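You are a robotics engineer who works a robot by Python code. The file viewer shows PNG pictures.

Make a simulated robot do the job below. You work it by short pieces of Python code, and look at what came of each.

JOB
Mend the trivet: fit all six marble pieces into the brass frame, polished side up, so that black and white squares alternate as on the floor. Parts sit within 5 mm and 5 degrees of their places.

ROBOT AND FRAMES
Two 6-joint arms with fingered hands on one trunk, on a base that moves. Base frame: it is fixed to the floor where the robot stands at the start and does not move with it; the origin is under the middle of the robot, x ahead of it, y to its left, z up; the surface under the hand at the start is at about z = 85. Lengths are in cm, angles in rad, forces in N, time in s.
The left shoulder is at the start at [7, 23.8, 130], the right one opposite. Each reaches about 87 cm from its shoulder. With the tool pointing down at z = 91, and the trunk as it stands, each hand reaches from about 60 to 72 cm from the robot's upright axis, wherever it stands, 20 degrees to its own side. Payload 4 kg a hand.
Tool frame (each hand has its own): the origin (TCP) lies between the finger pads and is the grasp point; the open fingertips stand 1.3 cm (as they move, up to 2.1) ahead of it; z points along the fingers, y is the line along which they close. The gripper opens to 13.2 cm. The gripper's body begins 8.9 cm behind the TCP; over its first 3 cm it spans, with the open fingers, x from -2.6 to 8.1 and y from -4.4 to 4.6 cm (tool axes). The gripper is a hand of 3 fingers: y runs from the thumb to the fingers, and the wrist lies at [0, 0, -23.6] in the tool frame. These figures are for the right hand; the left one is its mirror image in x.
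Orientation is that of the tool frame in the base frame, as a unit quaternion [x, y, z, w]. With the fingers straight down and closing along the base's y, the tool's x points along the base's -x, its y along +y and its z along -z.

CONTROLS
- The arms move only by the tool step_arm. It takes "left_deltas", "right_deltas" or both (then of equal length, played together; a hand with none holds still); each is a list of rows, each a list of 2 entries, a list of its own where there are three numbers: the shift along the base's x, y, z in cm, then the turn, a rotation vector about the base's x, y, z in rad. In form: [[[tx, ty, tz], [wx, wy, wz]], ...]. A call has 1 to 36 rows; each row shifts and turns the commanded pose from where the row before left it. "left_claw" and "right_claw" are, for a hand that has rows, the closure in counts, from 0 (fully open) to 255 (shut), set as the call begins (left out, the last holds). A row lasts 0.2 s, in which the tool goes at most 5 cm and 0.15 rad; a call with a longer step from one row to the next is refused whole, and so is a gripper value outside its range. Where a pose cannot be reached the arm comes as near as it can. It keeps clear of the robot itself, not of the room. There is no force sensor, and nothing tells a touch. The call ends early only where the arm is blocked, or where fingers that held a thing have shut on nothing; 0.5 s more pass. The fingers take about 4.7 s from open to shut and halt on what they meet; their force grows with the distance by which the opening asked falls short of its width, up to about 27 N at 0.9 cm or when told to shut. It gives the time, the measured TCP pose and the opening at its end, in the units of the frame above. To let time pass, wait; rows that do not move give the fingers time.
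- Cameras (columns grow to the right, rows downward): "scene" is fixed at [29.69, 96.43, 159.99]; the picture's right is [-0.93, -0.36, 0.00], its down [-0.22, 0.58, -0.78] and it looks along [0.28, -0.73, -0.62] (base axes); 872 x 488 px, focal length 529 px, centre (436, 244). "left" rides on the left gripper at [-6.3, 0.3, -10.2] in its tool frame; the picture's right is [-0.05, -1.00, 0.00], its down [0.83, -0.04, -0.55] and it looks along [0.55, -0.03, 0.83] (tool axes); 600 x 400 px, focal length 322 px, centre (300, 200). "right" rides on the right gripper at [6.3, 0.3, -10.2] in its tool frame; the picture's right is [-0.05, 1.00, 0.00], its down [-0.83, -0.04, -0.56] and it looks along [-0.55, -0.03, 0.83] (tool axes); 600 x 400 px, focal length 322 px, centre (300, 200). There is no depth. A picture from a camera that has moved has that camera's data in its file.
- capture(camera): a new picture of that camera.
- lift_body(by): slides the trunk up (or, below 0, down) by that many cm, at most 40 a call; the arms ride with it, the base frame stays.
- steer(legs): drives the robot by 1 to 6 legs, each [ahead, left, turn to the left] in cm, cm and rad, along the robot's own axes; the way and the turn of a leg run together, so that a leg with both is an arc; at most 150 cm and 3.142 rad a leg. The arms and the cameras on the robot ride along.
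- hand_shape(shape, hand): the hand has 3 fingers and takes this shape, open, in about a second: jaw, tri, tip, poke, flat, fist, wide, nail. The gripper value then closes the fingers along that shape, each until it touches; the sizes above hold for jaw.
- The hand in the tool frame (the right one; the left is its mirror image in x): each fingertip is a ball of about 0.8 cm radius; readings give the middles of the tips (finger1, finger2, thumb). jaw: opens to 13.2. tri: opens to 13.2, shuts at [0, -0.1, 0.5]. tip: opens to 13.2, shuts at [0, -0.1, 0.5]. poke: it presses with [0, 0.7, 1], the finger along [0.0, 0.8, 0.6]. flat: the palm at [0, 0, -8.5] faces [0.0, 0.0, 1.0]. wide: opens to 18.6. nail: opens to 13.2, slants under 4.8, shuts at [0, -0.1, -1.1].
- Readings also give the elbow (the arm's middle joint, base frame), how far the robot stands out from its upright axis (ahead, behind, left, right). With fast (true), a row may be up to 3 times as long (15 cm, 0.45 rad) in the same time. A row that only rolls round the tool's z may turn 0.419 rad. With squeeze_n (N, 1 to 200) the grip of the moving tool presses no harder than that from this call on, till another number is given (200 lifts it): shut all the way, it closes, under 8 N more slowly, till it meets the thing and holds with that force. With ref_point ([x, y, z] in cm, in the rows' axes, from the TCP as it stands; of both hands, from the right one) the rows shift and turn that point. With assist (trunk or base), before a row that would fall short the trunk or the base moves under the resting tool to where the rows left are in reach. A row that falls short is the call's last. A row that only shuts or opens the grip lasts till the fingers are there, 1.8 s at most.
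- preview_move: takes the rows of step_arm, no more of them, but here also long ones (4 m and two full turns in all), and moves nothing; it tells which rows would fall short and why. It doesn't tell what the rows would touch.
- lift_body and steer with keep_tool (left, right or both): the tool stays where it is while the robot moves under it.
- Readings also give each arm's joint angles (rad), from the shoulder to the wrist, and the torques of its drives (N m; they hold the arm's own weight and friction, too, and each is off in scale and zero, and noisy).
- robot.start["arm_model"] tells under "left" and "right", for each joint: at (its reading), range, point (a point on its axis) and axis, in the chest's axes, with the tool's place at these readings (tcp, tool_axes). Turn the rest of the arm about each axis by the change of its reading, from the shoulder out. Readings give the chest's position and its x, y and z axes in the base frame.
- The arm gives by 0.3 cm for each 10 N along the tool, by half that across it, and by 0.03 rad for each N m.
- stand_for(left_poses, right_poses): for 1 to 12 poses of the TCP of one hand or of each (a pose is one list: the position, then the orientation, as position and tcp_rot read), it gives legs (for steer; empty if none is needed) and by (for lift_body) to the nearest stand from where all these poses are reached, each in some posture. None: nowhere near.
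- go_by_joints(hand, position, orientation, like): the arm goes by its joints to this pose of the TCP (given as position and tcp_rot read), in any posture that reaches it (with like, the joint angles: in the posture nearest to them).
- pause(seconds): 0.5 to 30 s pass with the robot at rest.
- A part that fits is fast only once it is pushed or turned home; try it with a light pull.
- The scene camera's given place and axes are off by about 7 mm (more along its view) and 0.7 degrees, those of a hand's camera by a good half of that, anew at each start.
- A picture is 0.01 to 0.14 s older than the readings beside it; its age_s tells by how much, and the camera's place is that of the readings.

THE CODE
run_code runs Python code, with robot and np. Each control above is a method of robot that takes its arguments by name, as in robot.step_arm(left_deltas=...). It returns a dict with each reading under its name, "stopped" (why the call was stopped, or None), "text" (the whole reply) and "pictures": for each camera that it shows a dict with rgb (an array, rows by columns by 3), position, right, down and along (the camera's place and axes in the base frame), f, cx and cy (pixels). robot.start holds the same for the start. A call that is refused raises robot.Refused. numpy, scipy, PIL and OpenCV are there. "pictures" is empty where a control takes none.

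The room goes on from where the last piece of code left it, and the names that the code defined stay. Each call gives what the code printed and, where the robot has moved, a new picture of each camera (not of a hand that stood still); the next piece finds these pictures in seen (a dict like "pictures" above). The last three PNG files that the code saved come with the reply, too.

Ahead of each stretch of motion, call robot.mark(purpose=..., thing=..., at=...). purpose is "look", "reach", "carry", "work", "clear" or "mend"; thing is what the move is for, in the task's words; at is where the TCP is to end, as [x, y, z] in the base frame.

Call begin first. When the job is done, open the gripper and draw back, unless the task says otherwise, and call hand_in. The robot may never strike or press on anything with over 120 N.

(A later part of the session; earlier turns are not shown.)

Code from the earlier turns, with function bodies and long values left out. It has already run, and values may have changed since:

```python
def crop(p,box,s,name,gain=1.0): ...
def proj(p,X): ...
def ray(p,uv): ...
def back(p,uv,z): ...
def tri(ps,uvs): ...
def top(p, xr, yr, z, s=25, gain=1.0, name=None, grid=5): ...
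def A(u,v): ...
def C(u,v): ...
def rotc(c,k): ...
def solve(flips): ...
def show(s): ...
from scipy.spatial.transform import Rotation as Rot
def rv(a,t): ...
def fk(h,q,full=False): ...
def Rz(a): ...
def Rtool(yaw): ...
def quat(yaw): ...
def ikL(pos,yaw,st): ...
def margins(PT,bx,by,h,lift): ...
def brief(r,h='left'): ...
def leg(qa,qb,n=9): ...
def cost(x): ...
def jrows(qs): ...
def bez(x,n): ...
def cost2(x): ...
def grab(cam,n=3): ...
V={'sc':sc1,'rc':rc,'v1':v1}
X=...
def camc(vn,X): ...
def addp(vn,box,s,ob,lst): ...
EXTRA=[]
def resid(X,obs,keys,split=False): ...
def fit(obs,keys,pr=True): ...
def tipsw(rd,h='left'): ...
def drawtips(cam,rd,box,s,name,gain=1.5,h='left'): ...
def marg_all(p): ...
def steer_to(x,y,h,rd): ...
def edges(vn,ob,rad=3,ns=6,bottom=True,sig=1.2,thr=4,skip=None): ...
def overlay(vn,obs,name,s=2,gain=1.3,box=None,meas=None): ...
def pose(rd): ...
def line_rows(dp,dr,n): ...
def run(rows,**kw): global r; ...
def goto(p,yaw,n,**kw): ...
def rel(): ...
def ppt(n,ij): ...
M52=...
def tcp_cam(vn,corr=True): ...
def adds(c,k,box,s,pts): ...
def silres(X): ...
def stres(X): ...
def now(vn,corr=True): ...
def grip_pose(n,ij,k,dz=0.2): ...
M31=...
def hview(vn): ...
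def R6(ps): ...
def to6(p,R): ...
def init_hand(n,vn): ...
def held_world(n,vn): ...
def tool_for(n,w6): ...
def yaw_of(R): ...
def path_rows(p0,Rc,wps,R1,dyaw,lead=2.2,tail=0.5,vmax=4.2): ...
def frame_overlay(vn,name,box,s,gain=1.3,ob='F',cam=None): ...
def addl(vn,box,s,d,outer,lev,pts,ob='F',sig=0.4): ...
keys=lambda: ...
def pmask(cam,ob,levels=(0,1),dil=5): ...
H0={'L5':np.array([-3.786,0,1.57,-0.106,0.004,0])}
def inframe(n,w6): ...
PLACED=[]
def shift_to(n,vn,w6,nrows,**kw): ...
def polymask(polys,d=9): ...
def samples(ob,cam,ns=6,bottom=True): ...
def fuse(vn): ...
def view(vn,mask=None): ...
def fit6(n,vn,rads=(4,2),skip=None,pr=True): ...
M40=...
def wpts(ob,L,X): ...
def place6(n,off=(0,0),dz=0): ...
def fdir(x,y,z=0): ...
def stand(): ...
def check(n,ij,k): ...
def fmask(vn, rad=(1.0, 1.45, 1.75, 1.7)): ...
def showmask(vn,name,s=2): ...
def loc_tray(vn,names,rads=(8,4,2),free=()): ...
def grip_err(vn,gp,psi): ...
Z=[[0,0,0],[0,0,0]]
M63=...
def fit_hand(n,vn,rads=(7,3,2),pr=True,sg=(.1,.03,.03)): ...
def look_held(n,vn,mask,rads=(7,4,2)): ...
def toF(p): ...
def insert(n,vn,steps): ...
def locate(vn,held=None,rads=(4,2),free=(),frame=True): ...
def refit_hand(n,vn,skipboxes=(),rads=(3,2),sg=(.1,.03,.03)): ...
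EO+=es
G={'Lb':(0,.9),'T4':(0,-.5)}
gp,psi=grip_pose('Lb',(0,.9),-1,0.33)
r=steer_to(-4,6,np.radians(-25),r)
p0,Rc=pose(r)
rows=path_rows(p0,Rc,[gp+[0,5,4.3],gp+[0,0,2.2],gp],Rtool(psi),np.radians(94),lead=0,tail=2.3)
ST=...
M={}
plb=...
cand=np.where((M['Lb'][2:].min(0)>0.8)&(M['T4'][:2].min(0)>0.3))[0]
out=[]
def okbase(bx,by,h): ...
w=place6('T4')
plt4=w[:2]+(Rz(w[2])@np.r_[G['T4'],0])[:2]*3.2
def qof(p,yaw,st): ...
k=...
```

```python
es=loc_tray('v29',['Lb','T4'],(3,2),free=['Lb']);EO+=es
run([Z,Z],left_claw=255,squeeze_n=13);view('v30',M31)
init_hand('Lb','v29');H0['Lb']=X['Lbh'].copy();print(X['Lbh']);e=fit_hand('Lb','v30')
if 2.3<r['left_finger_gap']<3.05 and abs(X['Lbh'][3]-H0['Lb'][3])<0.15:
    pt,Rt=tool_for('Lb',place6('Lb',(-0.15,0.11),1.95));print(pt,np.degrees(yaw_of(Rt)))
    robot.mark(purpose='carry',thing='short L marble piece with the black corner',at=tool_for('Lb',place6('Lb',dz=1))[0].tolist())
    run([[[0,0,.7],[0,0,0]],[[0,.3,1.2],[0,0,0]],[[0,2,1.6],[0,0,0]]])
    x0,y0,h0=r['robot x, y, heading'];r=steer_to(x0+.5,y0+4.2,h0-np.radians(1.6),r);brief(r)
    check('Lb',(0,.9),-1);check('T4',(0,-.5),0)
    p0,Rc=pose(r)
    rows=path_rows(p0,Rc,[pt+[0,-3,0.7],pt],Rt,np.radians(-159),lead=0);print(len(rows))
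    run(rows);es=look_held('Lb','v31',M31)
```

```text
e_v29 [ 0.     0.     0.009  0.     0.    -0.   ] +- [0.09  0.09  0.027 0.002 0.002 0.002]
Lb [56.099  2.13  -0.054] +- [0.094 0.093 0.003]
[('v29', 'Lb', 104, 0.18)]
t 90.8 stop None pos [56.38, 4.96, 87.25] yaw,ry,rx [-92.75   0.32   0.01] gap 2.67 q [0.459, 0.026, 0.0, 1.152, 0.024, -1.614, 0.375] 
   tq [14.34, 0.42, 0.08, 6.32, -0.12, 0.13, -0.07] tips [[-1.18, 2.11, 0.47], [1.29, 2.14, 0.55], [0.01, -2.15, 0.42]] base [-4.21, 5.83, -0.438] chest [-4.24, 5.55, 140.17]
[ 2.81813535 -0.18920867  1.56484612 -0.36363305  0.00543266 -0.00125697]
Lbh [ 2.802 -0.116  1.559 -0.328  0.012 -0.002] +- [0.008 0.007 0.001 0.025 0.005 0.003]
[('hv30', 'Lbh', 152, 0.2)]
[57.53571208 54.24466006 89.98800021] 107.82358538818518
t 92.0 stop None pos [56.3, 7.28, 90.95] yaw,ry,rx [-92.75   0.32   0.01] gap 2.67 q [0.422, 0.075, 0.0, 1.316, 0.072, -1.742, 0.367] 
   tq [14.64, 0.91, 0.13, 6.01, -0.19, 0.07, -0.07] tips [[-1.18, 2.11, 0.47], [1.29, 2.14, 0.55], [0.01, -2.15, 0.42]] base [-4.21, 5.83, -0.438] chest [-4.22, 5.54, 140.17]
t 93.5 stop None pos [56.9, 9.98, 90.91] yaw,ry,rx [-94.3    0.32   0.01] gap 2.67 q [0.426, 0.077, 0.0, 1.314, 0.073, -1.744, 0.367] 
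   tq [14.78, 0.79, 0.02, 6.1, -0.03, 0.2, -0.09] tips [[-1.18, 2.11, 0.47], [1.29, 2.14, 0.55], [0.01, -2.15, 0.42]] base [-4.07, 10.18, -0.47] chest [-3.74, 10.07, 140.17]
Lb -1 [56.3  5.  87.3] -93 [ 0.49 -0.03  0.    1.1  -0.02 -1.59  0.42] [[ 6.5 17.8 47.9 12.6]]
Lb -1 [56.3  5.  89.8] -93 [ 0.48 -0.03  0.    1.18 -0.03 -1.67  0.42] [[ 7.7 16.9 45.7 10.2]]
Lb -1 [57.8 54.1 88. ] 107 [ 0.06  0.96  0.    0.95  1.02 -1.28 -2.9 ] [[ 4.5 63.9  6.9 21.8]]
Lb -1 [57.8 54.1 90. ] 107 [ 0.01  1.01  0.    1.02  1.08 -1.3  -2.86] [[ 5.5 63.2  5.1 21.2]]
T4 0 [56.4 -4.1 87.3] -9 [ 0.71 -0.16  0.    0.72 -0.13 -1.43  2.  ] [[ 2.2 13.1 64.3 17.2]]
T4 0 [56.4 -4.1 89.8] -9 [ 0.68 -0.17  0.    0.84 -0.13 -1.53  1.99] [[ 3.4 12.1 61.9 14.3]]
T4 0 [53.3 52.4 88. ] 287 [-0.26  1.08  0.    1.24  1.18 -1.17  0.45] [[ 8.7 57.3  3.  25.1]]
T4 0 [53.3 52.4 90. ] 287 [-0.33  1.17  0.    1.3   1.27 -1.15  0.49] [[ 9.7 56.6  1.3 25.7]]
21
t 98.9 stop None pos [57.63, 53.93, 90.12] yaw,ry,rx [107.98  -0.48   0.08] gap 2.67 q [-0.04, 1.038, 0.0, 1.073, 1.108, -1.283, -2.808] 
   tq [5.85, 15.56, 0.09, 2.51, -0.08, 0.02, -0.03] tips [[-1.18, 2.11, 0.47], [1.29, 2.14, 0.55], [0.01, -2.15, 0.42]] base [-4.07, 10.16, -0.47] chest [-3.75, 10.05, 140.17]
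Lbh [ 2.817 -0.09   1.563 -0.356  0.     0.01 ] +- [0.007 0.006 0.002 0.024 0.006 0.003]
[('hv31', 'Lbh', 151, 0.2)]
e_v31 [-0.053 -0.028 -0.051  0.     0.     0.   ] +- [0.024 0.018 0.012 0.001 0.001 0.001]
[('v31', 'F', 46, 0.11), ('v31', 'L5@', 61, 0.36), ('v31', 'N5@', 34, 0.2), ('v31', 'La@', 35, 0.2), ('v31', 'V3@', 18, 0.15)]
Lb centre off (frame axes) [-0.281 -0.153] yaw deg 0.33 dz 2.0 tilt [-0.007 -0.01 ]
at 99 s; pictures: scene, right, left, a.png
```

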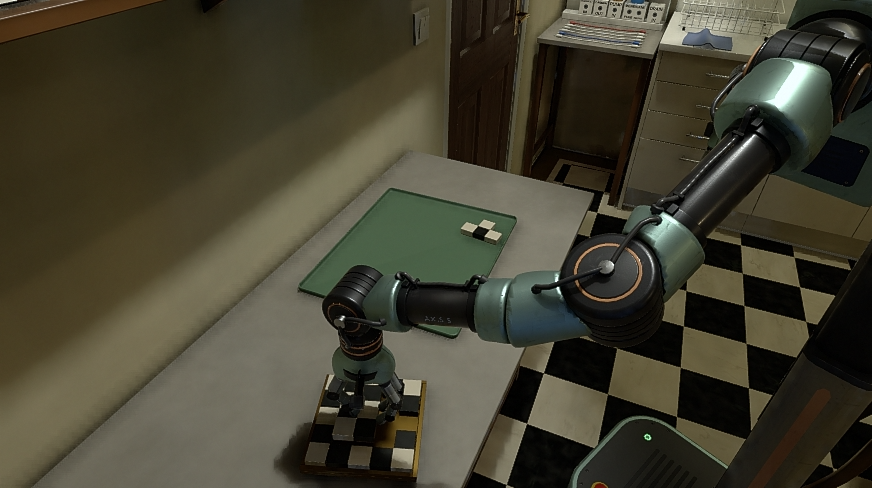

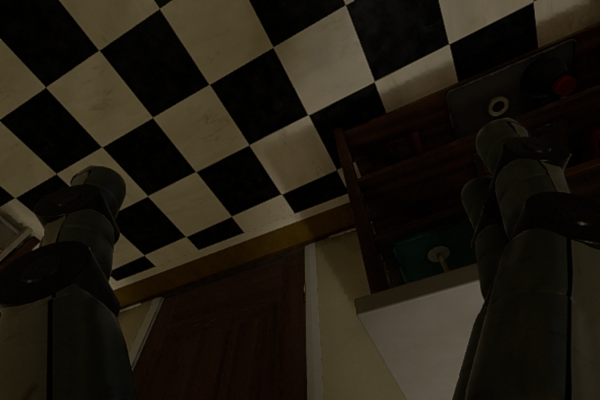

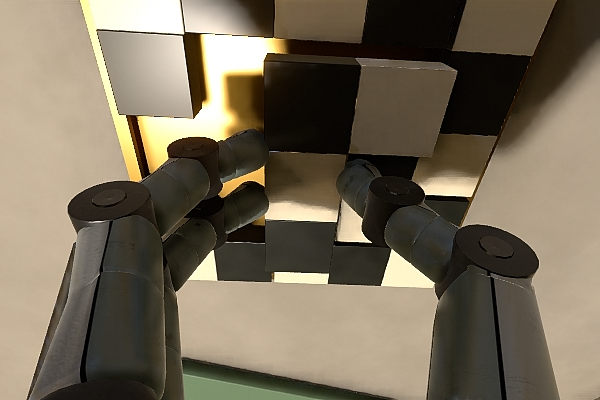

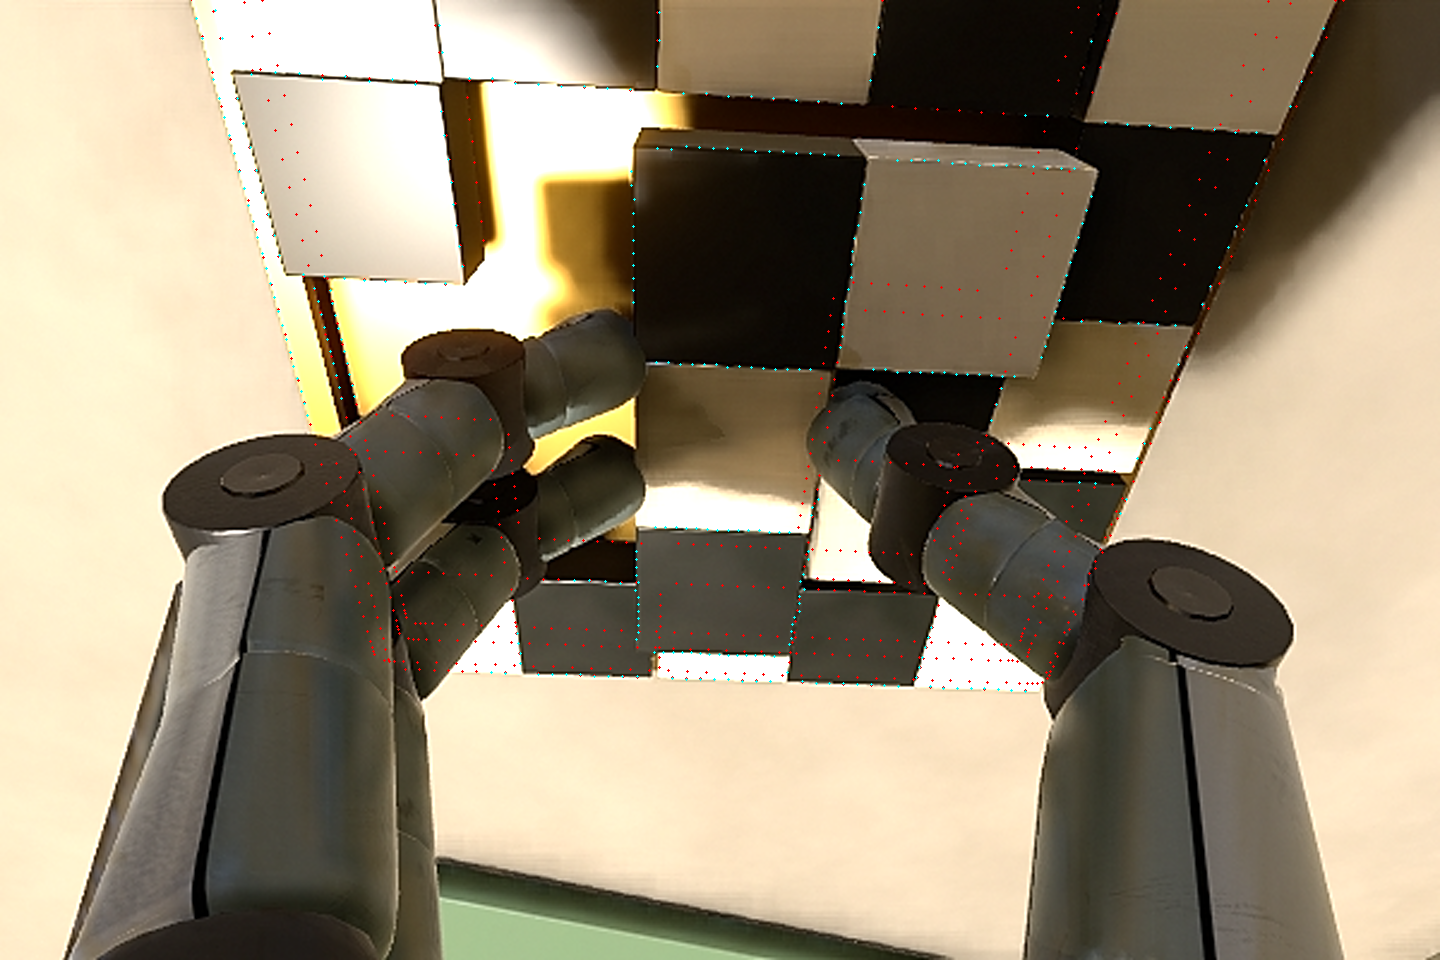

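```python
EO+=es
insert('Lb','v31',[(-.1,.05,1.85),(-.03,.11,1.65)]);es=look_held('Lb','v32',M31)
```

```text
[[[0.113, 0.249, -0.175], [0.007, 0.01, -0.006]], [[0.049, 0.078, -0.2], [0.0, 0.0, 0.0]]] [57.6732553  54.26798487 89.6836088 ]
t 99.6 stop None pos [57.61, 54.36, 89.75] yaw,ry,rx [107.41  -0.09   0.51] gap 2.67 q [-0.014, 1.023, 0.0, 1.044, 1.082, -1.29, -2.836] 
   tq [6.06, 15.82, 0.02, 2.86, -0.03, 0.2, -0.03] tips [[-1.18, 2.11, 0.47], [1.29, 2.14, 0.55], [0.01, -2.15, 0.42]] base [-4.07, 10.16, -0.47] chest [-3.74, 10.04, 140.17]
Lbh [ 2.822 -0.092  1.563 -0.354  0.002  0.011] +- [0.007 0.006 0.001 0.024 0.006 0.003]
[('hv32', 'Lbh', 151, 0.2)]
e_v32 [-0.028 -0.006 -0.128  0.     0.001  0.001] +- [0.022 0.017 0.011 0.001 0.001 0.001]
[('v32', 'F', 47, 0.11), ('v32', 'L5@', 54, 0.36), ('v32', 'N5@', 36, 0.23), ('v32', 'La@', 38, 0.18), ('v32', 'V3@', 21, 0.19)]
Lb centre off (frame axes) [-0.122  0.149] yaw deg -0.18 dz 1.61 tilt [-0.002 -0.003]
at 100 s; pictures: scene, left, a.png
```

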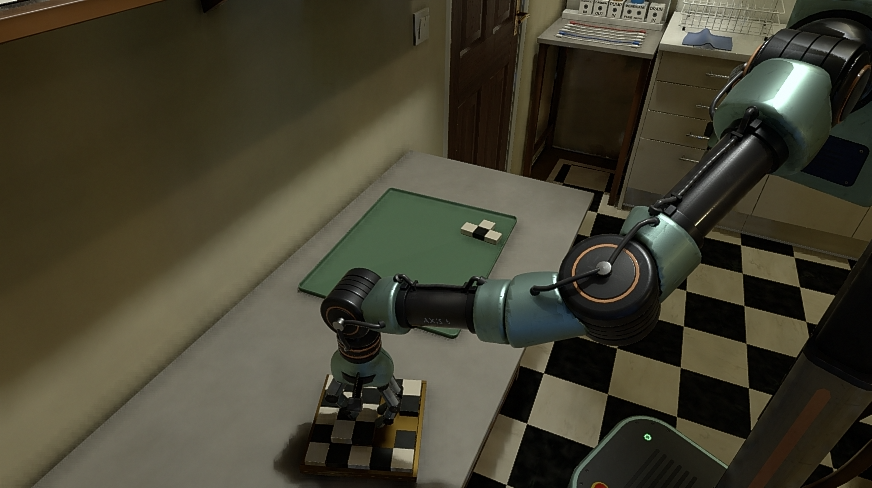

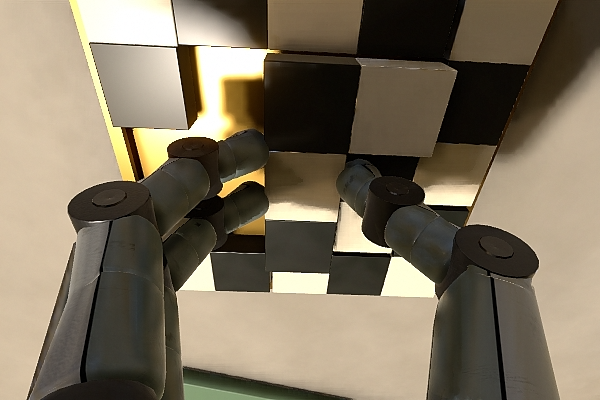

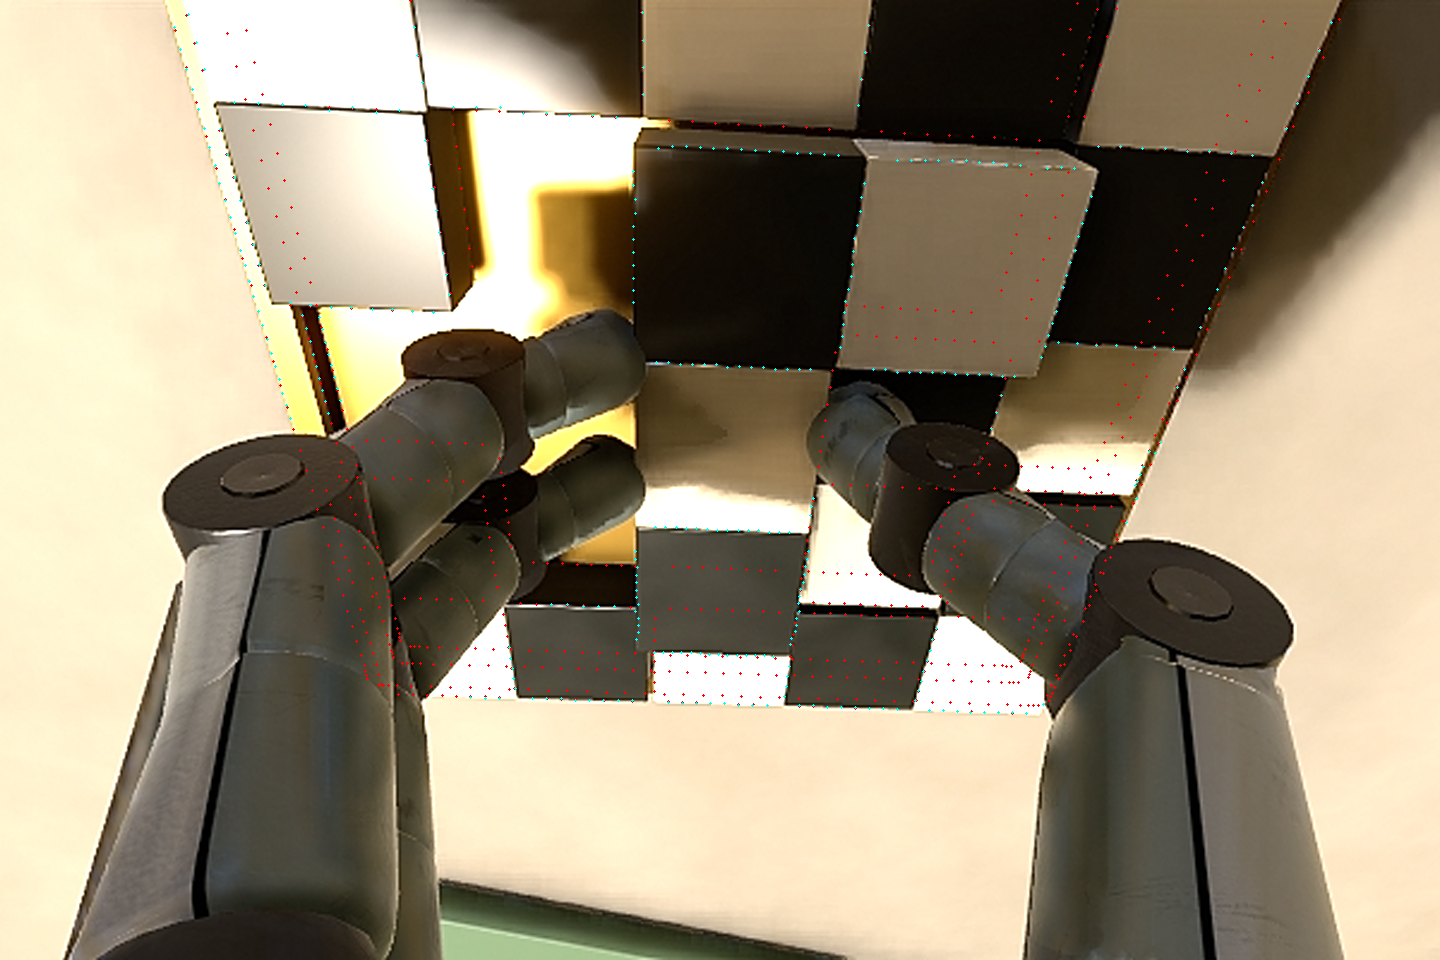

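```python
insert('Lb','v32',[(-.03,.11,1.45),(0,.11,1.2),(.15,.11,1.0)]);view('v33',M31)
def hand_only(n,vn,rads=(3,2),skipboxes=()):
    sk=np.zeros((400,600),np.uint8)
    for x0,y0,x1,y1 in skipboxes: sk[y0:y1,x0:x1]=1
    h0=X[n+'h'].copy();old=EXTRA[:];EXTRA[:]=[lambda X:(X[n+'h']-h0)[3:]/[.1,.03,.03]]
    for rad in rads:
        e=edges(hview(vn),n+'h',rad,ns=14,bottom=False,sig=.6,skip=sk);fit([e],[n+'h'],rad==rads[-1])
    EXTRA[:]=old;return e
eh=hand_only('Lb','v33');es=locate('v33','Lb',(6,3,2));inframe('Lb',held_world('Lb','v33'))
overlay('v33',[k+'@' for k in PLACED],'a.png',2.4,gain=1.8,meas=es+[{**eh,'v':'v33'}])
```

```text
[[[0.103, -0.013, -0.172], [0.002, 0.003, 0.003]], [[0.029, 0.009, -0.25], [0.0, 0.0, 0.0]], [[0.143, 0.044, -0.2], [0.0, 0.0, 0.0]]] [57.8451543  54.31584542 89.02896415]
t 100.5 stop None pos [57.87, 54.42, 89.14] yaw,ry,rx [107.98  -0.02   0.41] gap 2.72 q [0.024, 0.997, 0.0, 1.0, 1.052, -1.293, -2.857] 
   tq [6.67, 14.15, -0.05, 2.43, -0.07, 0.34, -0.1] tips [[-1.18, 2.11, 0.47], [1.29, 2.14, 0.55], [0.01, -2.15, 0.42]] base [-4.07, 10.16, -0.47] chest [-3.77, 10.02, 140.17]
Lbh [ 2.833 -0.06   1.561 -0.324 -0.003  0.01 ] +- [0.006 0.005 0.001 0.019 0.004 0.002]
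[('hv33', 'Lbh', 151, 0.17)]
e_v33 [-0.074 -0.04  -0.022  0.     0.001  0.   ] +- [0.021 0.016 0.01  0.001 0.001 0.001]
[('v33', 'F', 41, 0.11), ('v33', 'L5@', 57, 0.38), ('v33', 'N5@', 36, 0.18), ('v33', 'La@', 38, 0.16), ('v33', 'V3@', 22, 0.19)]
Lb centre off (frame axes) [0.12  0.177] yaw deg 0.22 dz 1.11 tilt [-0.001 -0.006]
at 100 s; pictures: scene, left, a.png
```

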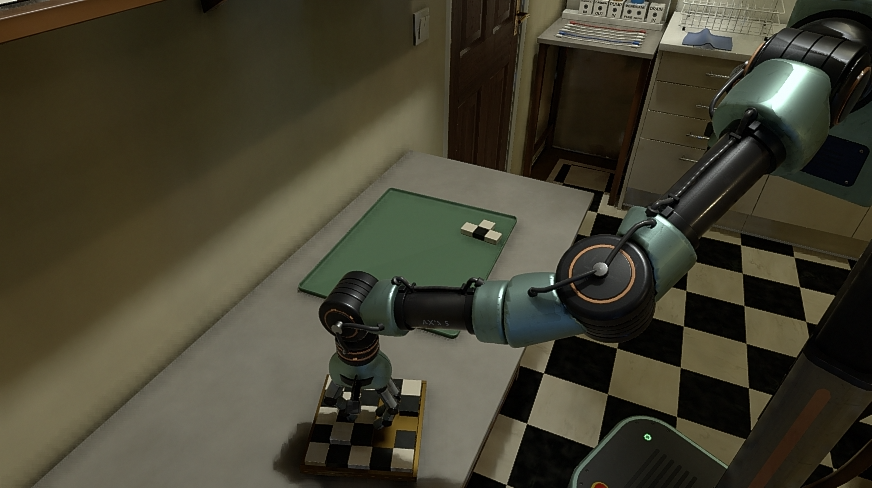

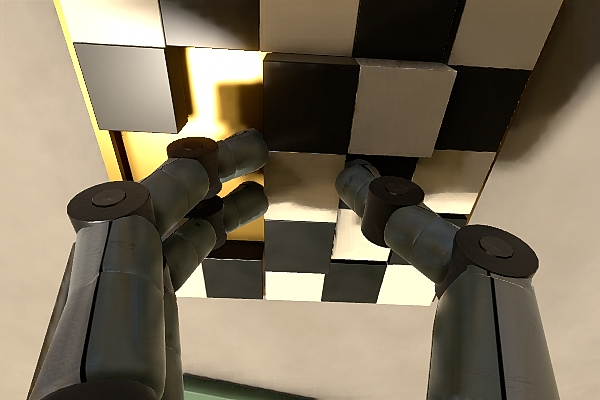

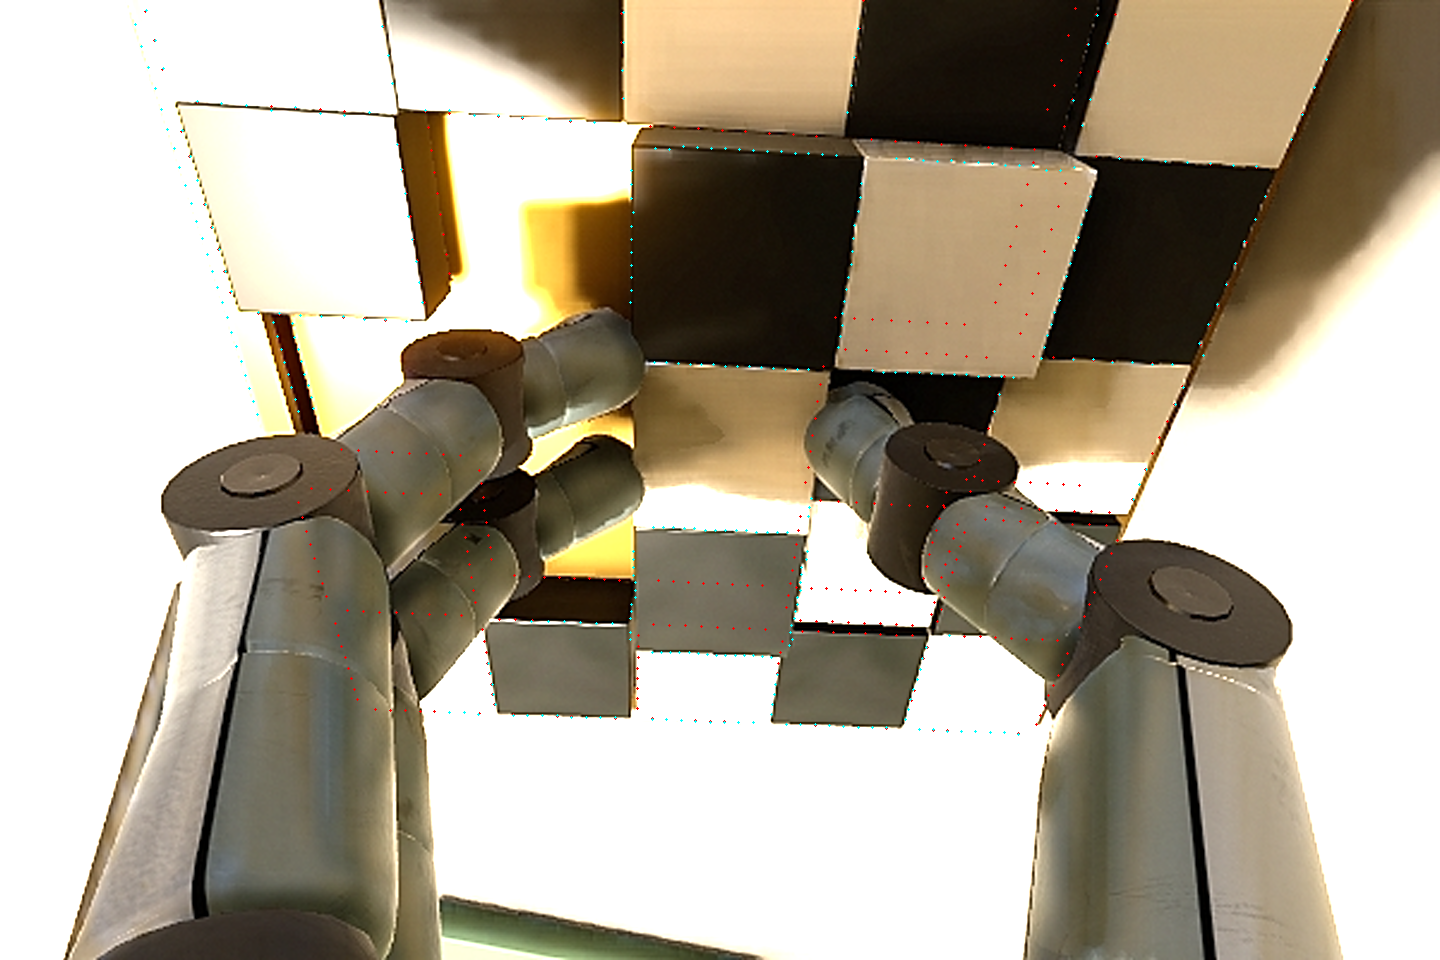

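```python
run([[fdir(-.01,-.06,-.12).tolist(),[0,0,-.004]]])
robot.mark(purpose='clear',thing='short L marble piece with the black corner',at=r['left_position'])
run([Z],left_claw=182);view('v34',np.maximum(M40,M31))
X['Lb@']=place6('Lb',(.08,.11))[:3];PLACED.append('Lb')
es=locate('v34',None,(6,3,2),free=['Lb@']);inframe('Lb',X['Lb@']);fit6('Lb','v34',(2,1.5))
overlay('v34',[k+'@' for k in PLACED],'a.png',2.4,meas=es)
```

```text
t 100.9 stop None pos [57.84, 54.42, 89.13] yaw,ry,rx [107.41  -0.09   0.51] gap 2.73 q [0.021, 0.997, 0.0, 1.002, 1.051, -1.288, -2.862] 
   tq [5.27, 13.38, 0.07, 2.25, 0.32, -0.02, -0.12] tips [[-1.18, 2.11, 0.47], [1.29, 2.14, 0.55], [0.01, -2.15, 0.42]] base [-4.07, 10.16, -0.47] chest [-3.9, 10.09, 140.14]
t 102.0 stop None pos [57.84, 54.25, 89.04] yaw,ry,rx [107.41  -0.09   0.51] gap 3.52 q [0.021, 0.995, 0.0, 1.004, 1.051, -1.29, -2.862] 
   tq [5.39, 14.0, -0.03, 2.46, -0.04, 0.51, -0.05] tips [[-1.15, 2.61, 0.64], [1.2, 2.58, 0.52], [0.06, -2.57, 0.33]] base [-4.07, 10.16, -0.47] chest [-3.8, 10.0, 140.11]
e_v34 [-0.121 -0.047  0.04   0.     0.     0.   ] +- [0.02  0.015 0.01  0.001 0.001 0.001]
Lb@ [56.913 56.858  3.459] +- [0.012 0.011 0.003]
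[('v34', 'F', 40, 0.11), ('v34', 'L5@', 62, 0.38), ('v34', 'N5@', 39, 0.21), ('v34', 'La@', 40, 0.18), ('v34', 'V3@', 22, 0.24), ('v34', 'Lb@', 44, 0.2)]
Lb centre off (frame axes) [-0.018  0.002] yaw deg 1.04
Lbw [56.913 56.858  3.46  87.715 -0.001  0.002] +- [0.006 0.006 0.001 0.026 0.004 0.006]
[('v34', 'Lbw', 110, 0.17)]
Lb centre off (frame axes) [-0.016  0.003] yaw deg 1.08 dz 0.01 tilt [-0.001  0.002]
at 102 s; pictures: scene, left, a.png
```

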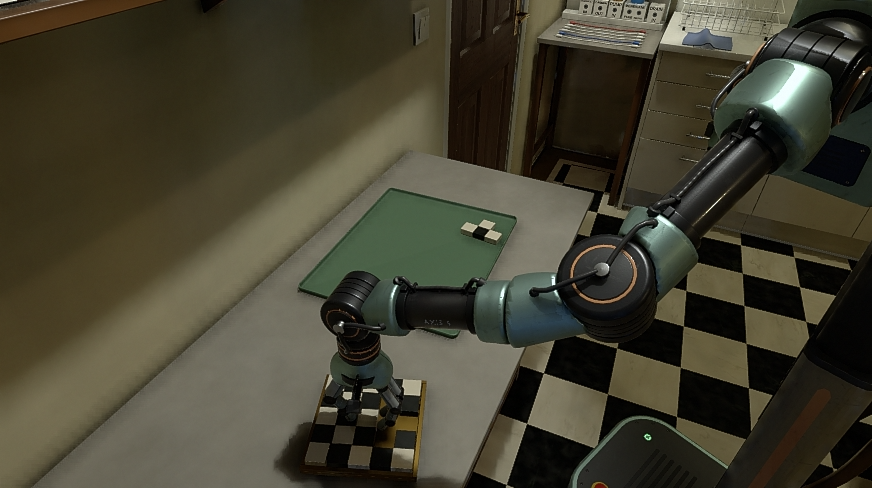

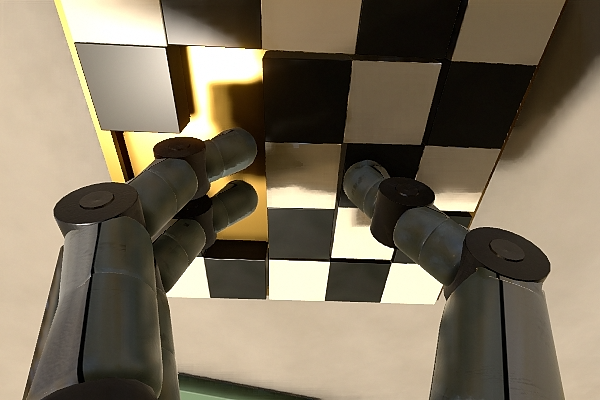

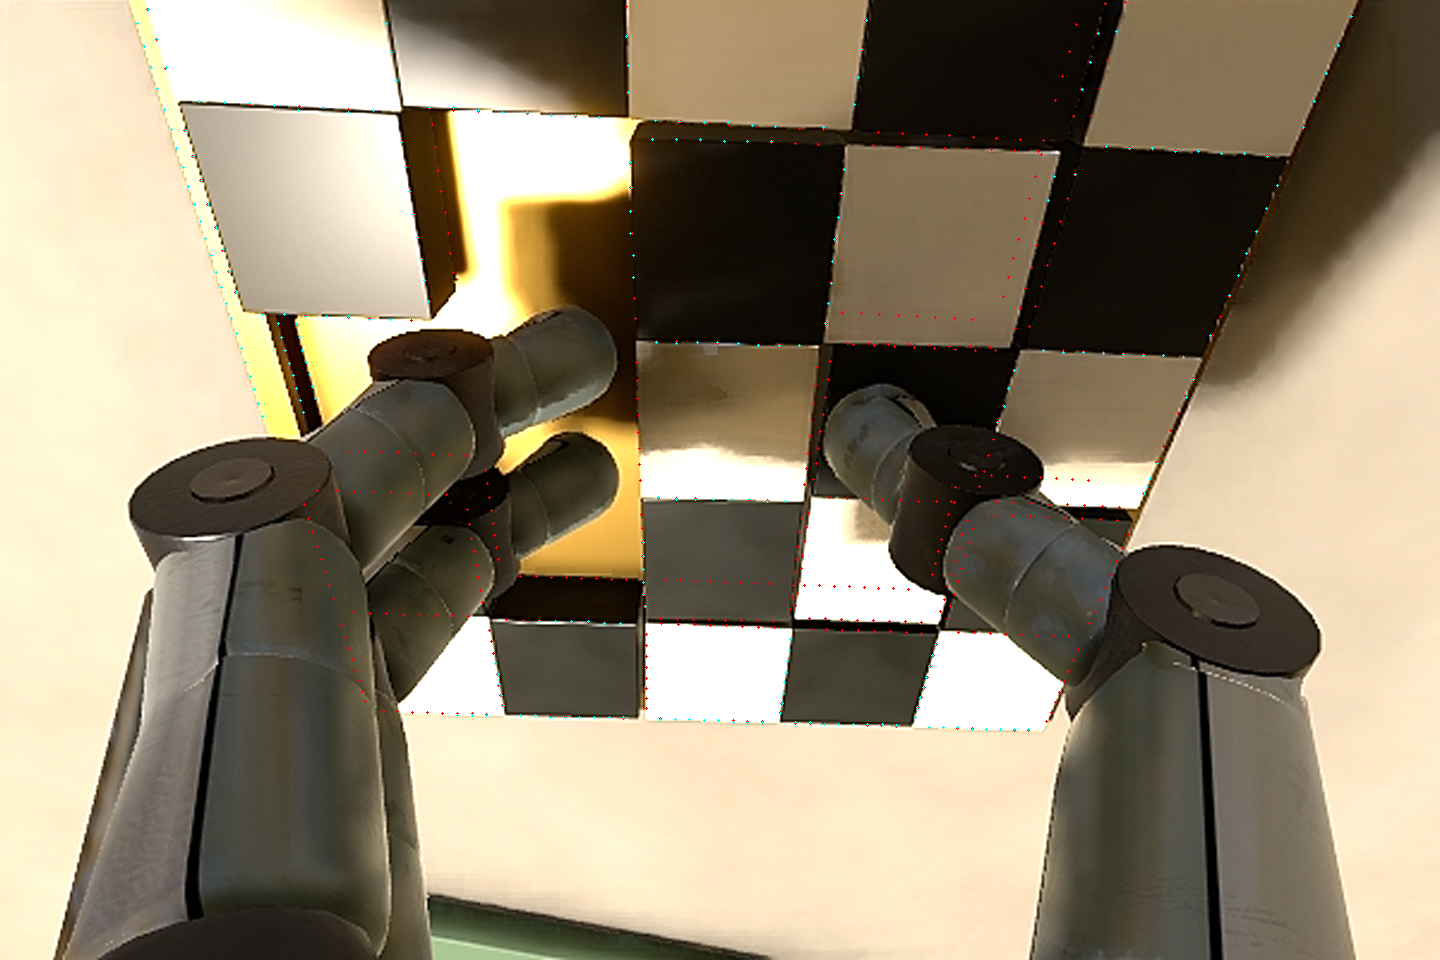

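```python
p0,Rc=tcp_cam('v34');th=p0+Rc@[0,-2.6,.38];fg=p0+Rc@[0,2.6,.54];print(toF(th),toF(fg))
rvv=fdir(0,-0.18);Rr=Rot.from_rotvec(rvv).as_matrix()
fg2=th+Rr@(fg-th);print(toF(fg2))
face=-1.6+.057+0.17   # Lb's near face when it is home
need=face-(toF(fg2)[0]+0.8)+0.12;print(need)
poses=[]
for a,sh in((.5,fdir(-.1,0,.04)),(1,fdir(-.1,0,.04)),(1,fdir(need-.2,0.03,.04)),(1,fdir(need,0.06,.04))):
    Ra=Rot.from_rotvec(rvv*a).as_matrix();poses.append((th+Ra@(p0-th)+sh,Ra@Rc))
rows=[];pc,Rc_=p0,Rc
for p_,R_ in poses: rows.append([(p_-pc).tolist(),Rot.from_matrix(R_@Rc_.T).as_rotvec().tolist()]);pc,Rc_=p_,R_
print(np.round(rows,2).tolist())
if toF(fg2)[2]<87.8:
    robot.mark(purpose='work',thing='short L marble piece with the black corner',at=pc.tolist())
    run(rows);view('v35',np.maximum(M40,M31));X['Lb@']=place6('Lb',(.12,.06))[:3]
    es=locate('v35',None,(6,3,2),free=['Lb@']);inframe('Lb',X['Lb@']);fit6('Lb','v35',(2,1.5))
    overlay('v35',[k+'@' for k in PLACED],'a.png',2.4,meas=es)
```

```text
[ 2.56528709  0.45639659 88.70238112] [-2.63395944  0.43657511 88.520605  ]
[-2.51741552  0.43657511 87.59272294]
0.4644155182822943
[[[-0.12, -0.04, -0.2], [0.03, -0.09, -0.0]], [[-0.0, -0.0, -0.24], [0.03, -0.09, -0.0]], [[0.34, 0.14, 0.0], [0.0, 0.0, 0.0]], [[0.18, 0.09, 0.0], [0.0, 0.0, 0.0]]]
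t 103.4 stop None pos [58.32, 54.56, 88.63] yaw,ry,rx [107.62  -9.72   3.57] gap 3.84 q [-0.209, 1.07, 0.0, 1.194, 1.08, -1.035, -2.69] 
   tq [4.31, 14.48, 0.03, 2.01, -0.12, 0.38, -0.03] tips [[-1.17, 2.74, 0.43], [1.21, 2.69, 0.59], [0.01, -2.81, 0.42]] base [-4.07, 10.16, -0.47] chest [-3.76, 10.04, 140.11]
e_v35 [-0.095 -0.037 -0.118 -0.001  0.001  0.001] +- [0.019 0.014 0.011 0.001 0.001 0.001]
Lb@ [57.162 56.95   3.442] +- [0.016 0.012 0.005]
[('v35', 'F', 27, 0.13), ('v35', 'L5@', 61, 0.4), ('v35', 'N5@', 41, 0.18), ('v35', 'La@', 43, 0.15), ('v35', 'V3@', 21, 0.13), ('v35', 'Lb@', 35, 0.18)]
Lb centre off (frame axes) [0.206 0.004] yaw deg 0.08
Lbw [57.161 56.95   3.442 87.711 -0.002  0.001] +- [0.011 0.006 0.002 0.03  0.004 0.005]
[('v35', 'Lbw', 104, 0.12)]
Lb centre off (frame axes) [0.205 0.003] yaw deg 0.04 dz 0.0 tilt [-0.002  0.001]
at 103 s; pictures: scene, left, a.png
```

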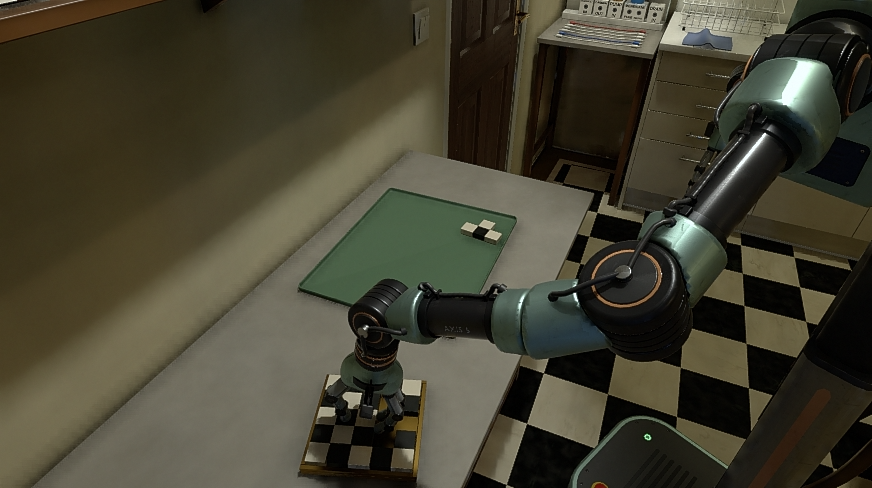

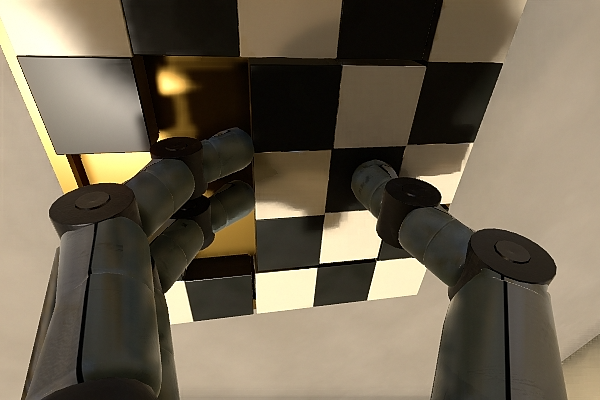

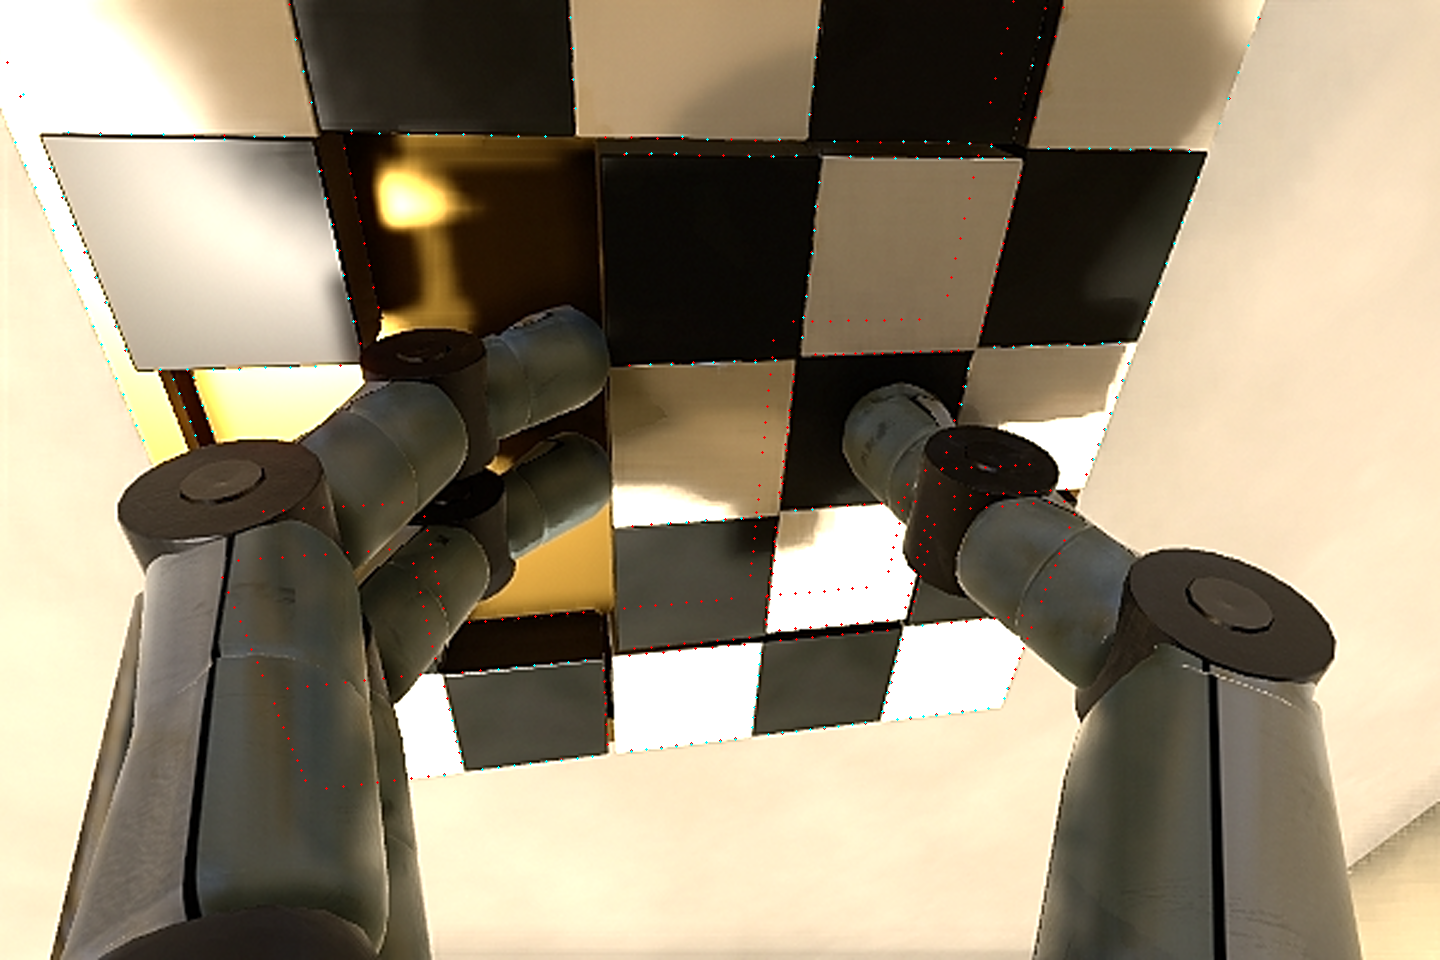

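```python
p0,Rc=tcp_cam('v35');X['T4'][:2]+=[-.05,-.05]
gp,psi=grip_pose('T4',(0,-.5),0,0.33)
rows=path_rows(p0,Rc,[p0+fdir(-.3,-.2,1.6),p0+[0,-5,3],gp+[0,5,4],gp+[0,0,2.2],gp],Rtool(psi),np.radians(243),lead=1.3,tail=2.3);print(len(rows))
robot.mark(purpose='reach',thing='T-shaped marble piece',at=gp.tolist())
run(rows,left_claw=106);view('v36');V['v36']['mask']=V['v24']['mask']
es=loc_tray('v36',['T4'],free=['T4']);gp,psi=grip_pose('T4',(0,-.5),0,0.35);ge=grip_err('v36',gp,psi)
overlay('v36',['T4'],'a.png',2,meas=es)
```

```text
34
t 111.4 stop None pos [56.42, -4.02, 87.23] yaw,ry,rx [-9.18  0.   -0.  ] gap 7.7 q [0.686, -0.162, 0.0, 0.763, -0.126, -1.454, 1.991] 
   tq [16.35, -1.91, -0.02, 5.94, -0.03, 0.06, -0.1] tips [[-1.23, 4.77, 0.52], [1.25, 4.64, 0.59], [0.03, -4.81, 0.4]] base [-4.07, 10.16, -0.47] chest [-3.84, 9.82, 140.11]
e_v36 [ 0.    -0.     0.019 -0.    -0.    -0.   ] +- [0.09  0.09  0.028 0.002 0.002 0.002]
T4 [56.601 -2.772 -0.146] +- [0.093 0.094 0.003]
[('v36', 'T4', 112, 0.18)]
grip err tool axes [-0.   -0.24 -0.06] yaw 0.78
at 111 s; pictures: scene, left, a.png
```

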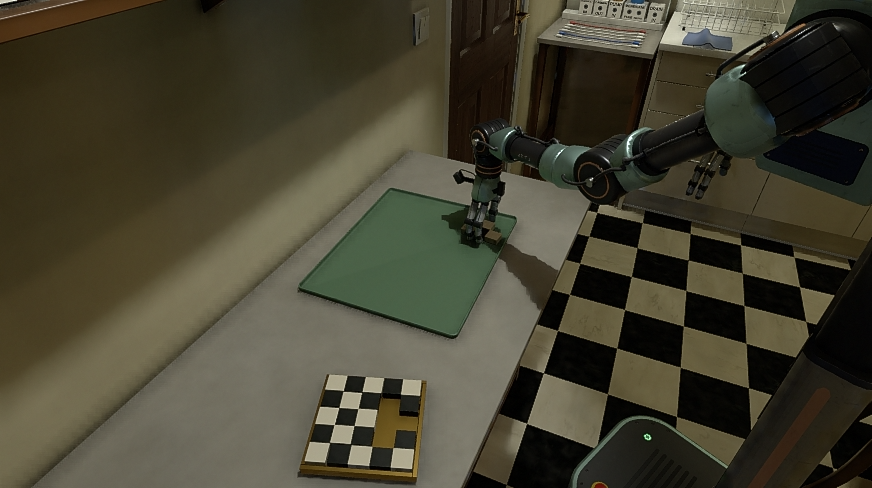

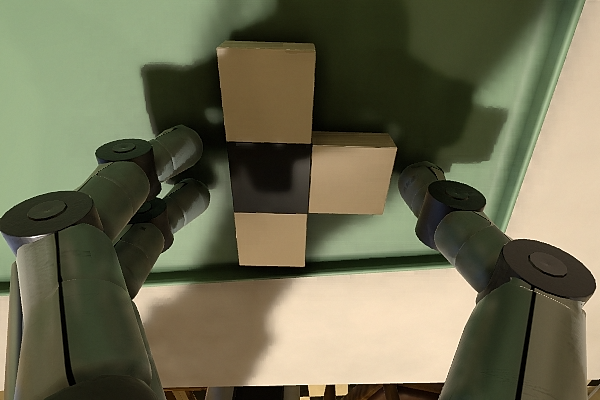

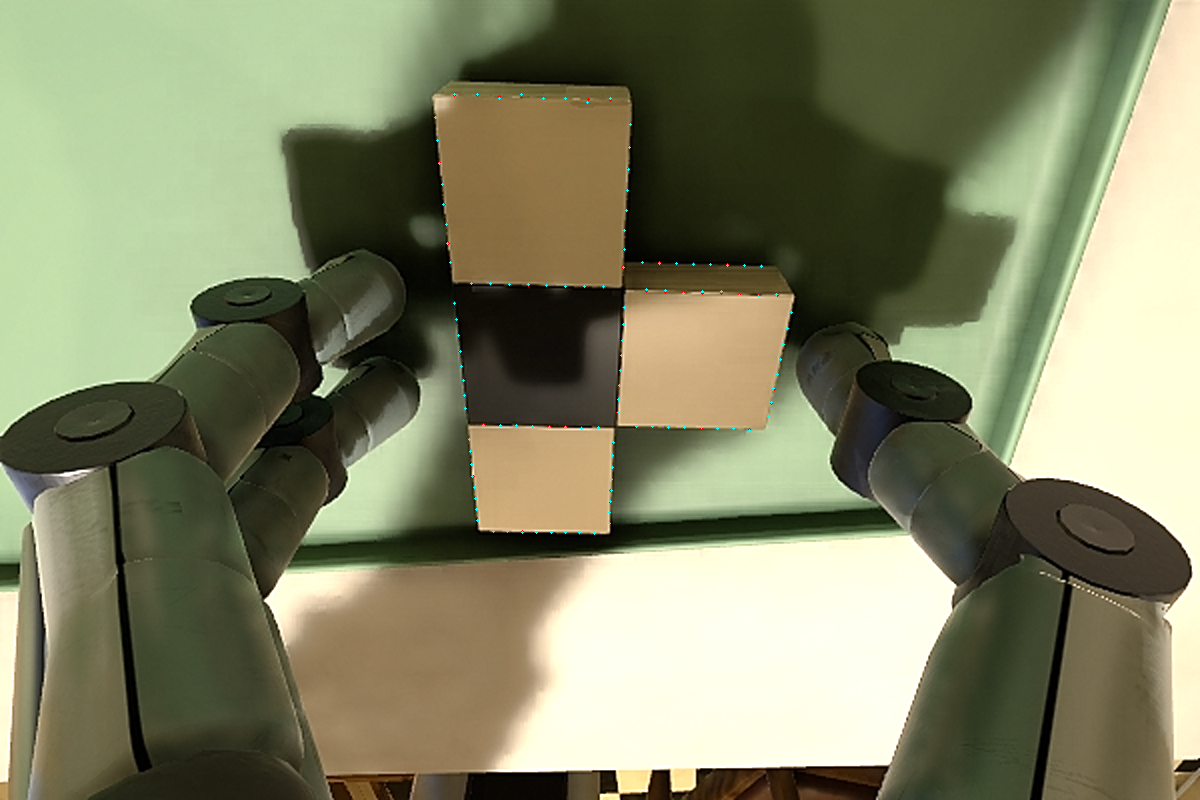

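```python
p0,Rc=tcp_cam('v36');dp=Rc@[0,-.15,-.05]
run([[dp.tolist(),[0,0,.012]],Z,Z,Z,Z],left_claw=255,squeeze_n=13);view('v37',M63)
init_hand('T4','v36');X['T4h']+=[0,.15,-.012,-.05,0,0];H0['T4']=X['T4h'].copy();print(X['T4h']);e=fit_hand('T4','v37')
if 5.5<r['left_finger_gap']<6.2 and abs(X['T4h'][3]-H0['T4'][3])<0.15:
    pt,Rt=tool_for('T4',place6('T4',(0.1,0),1.9));print(pt,np.degrees(yaw_of(Rt)))
    p0,Rc=tcp_cam('v37')
    rows=path_rows(p0,Rc,[p0+[0,0,2.0],p0+[0,3,3.4],pt+[.5,-4,0.7],pt],Rt,np.radians(-64),lead=2.4);print(len(rows))
    robot.mark(purpose='carry',thing='T-shaped marble piece',at=tool_for('T4',place6('T4',dz=1))[0].tolist())
    run(rows);es=look_held('T4','v38',M63)
```

```text
t 112.8 stop None pos [56.37, -4.08, 87.29] yaw,ry,rx [-8.26  0.11  0.01] gap 5.78 q [0.695, -0.164, 0.0, 0.747, -0.127, -1.45, 2.009] 
   tq [16.89, -2.25, 0.07, 5.42, -0.25, 0.08, -0.05] tips [[-1.22, 3.64, 0.47], [1.21, 3.53, 0.55], [0.04, -3.83, 0.38]] base [-4.07, 10.16, -0.47] chest [-3.85, 9.8, 140.11]
[-0.01956501  1.42113091  0.00158345 -0.34153122  0.00111302 -0.0002539 ]
T4h [ 0.015  1.466 -0.001 -0.231 -0.001  0.001] +- [0.009 0.004 0.001 0.017 0.004 0.003]
[('hv37', 'T4h', 174, 0.18)]
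[53.54393068 52.49634396 89.83617903] -72.79212495069162
18
t 117.6 stop None pos [53.52, 52.56, 90.07] yaw,ry,rx [-72.59   0.18  -0.44] gap 5.76 q [-0.319, 1.169, 0.0, 1.293, 1.276, -1.155, 0.485] 
   tq [5.09, 15.27, 0.08, 1.45, -0.02, 0.17, -0.07] tips [[-1.22, 3.64, 0.47], [1.21, 3.53, 0.55], [0.04, -3.83, 0.38]] base [-4.07, 10.16, -0.47] chest [-3.76, 10.05, 140.27]
T4h [ 0.018  1.465 -0.001 -0.228 -0.003 -0.   ] +- [0.008 0.004 0.001 0.017 0.004 0.003]
[('hv38', 'T4h', 173, 0.17)]
e_v38 [ 0.078  0.009 -0.055  0.001  0.     0.001] +- [0.025 0.02  0.019 0.001 0.001 0.001]
[('v38', 'F', 39, 0.06), ('v38', 'L5@', 60, 0.14), ('v38', 'N5@', 47, 0.33), ('v38', 'La@', 20, 0.4), ('v38', 'V3@', 37, 0.27), ('v38', 'Lb@', 7, 0.13)]
T4 centre off (frame axes) [0.208 0.   ] yaw deg 0.2 dz 2.1 tilt [-0.007  0.006]
at 118 s; pictures: scene, left, a.png
```

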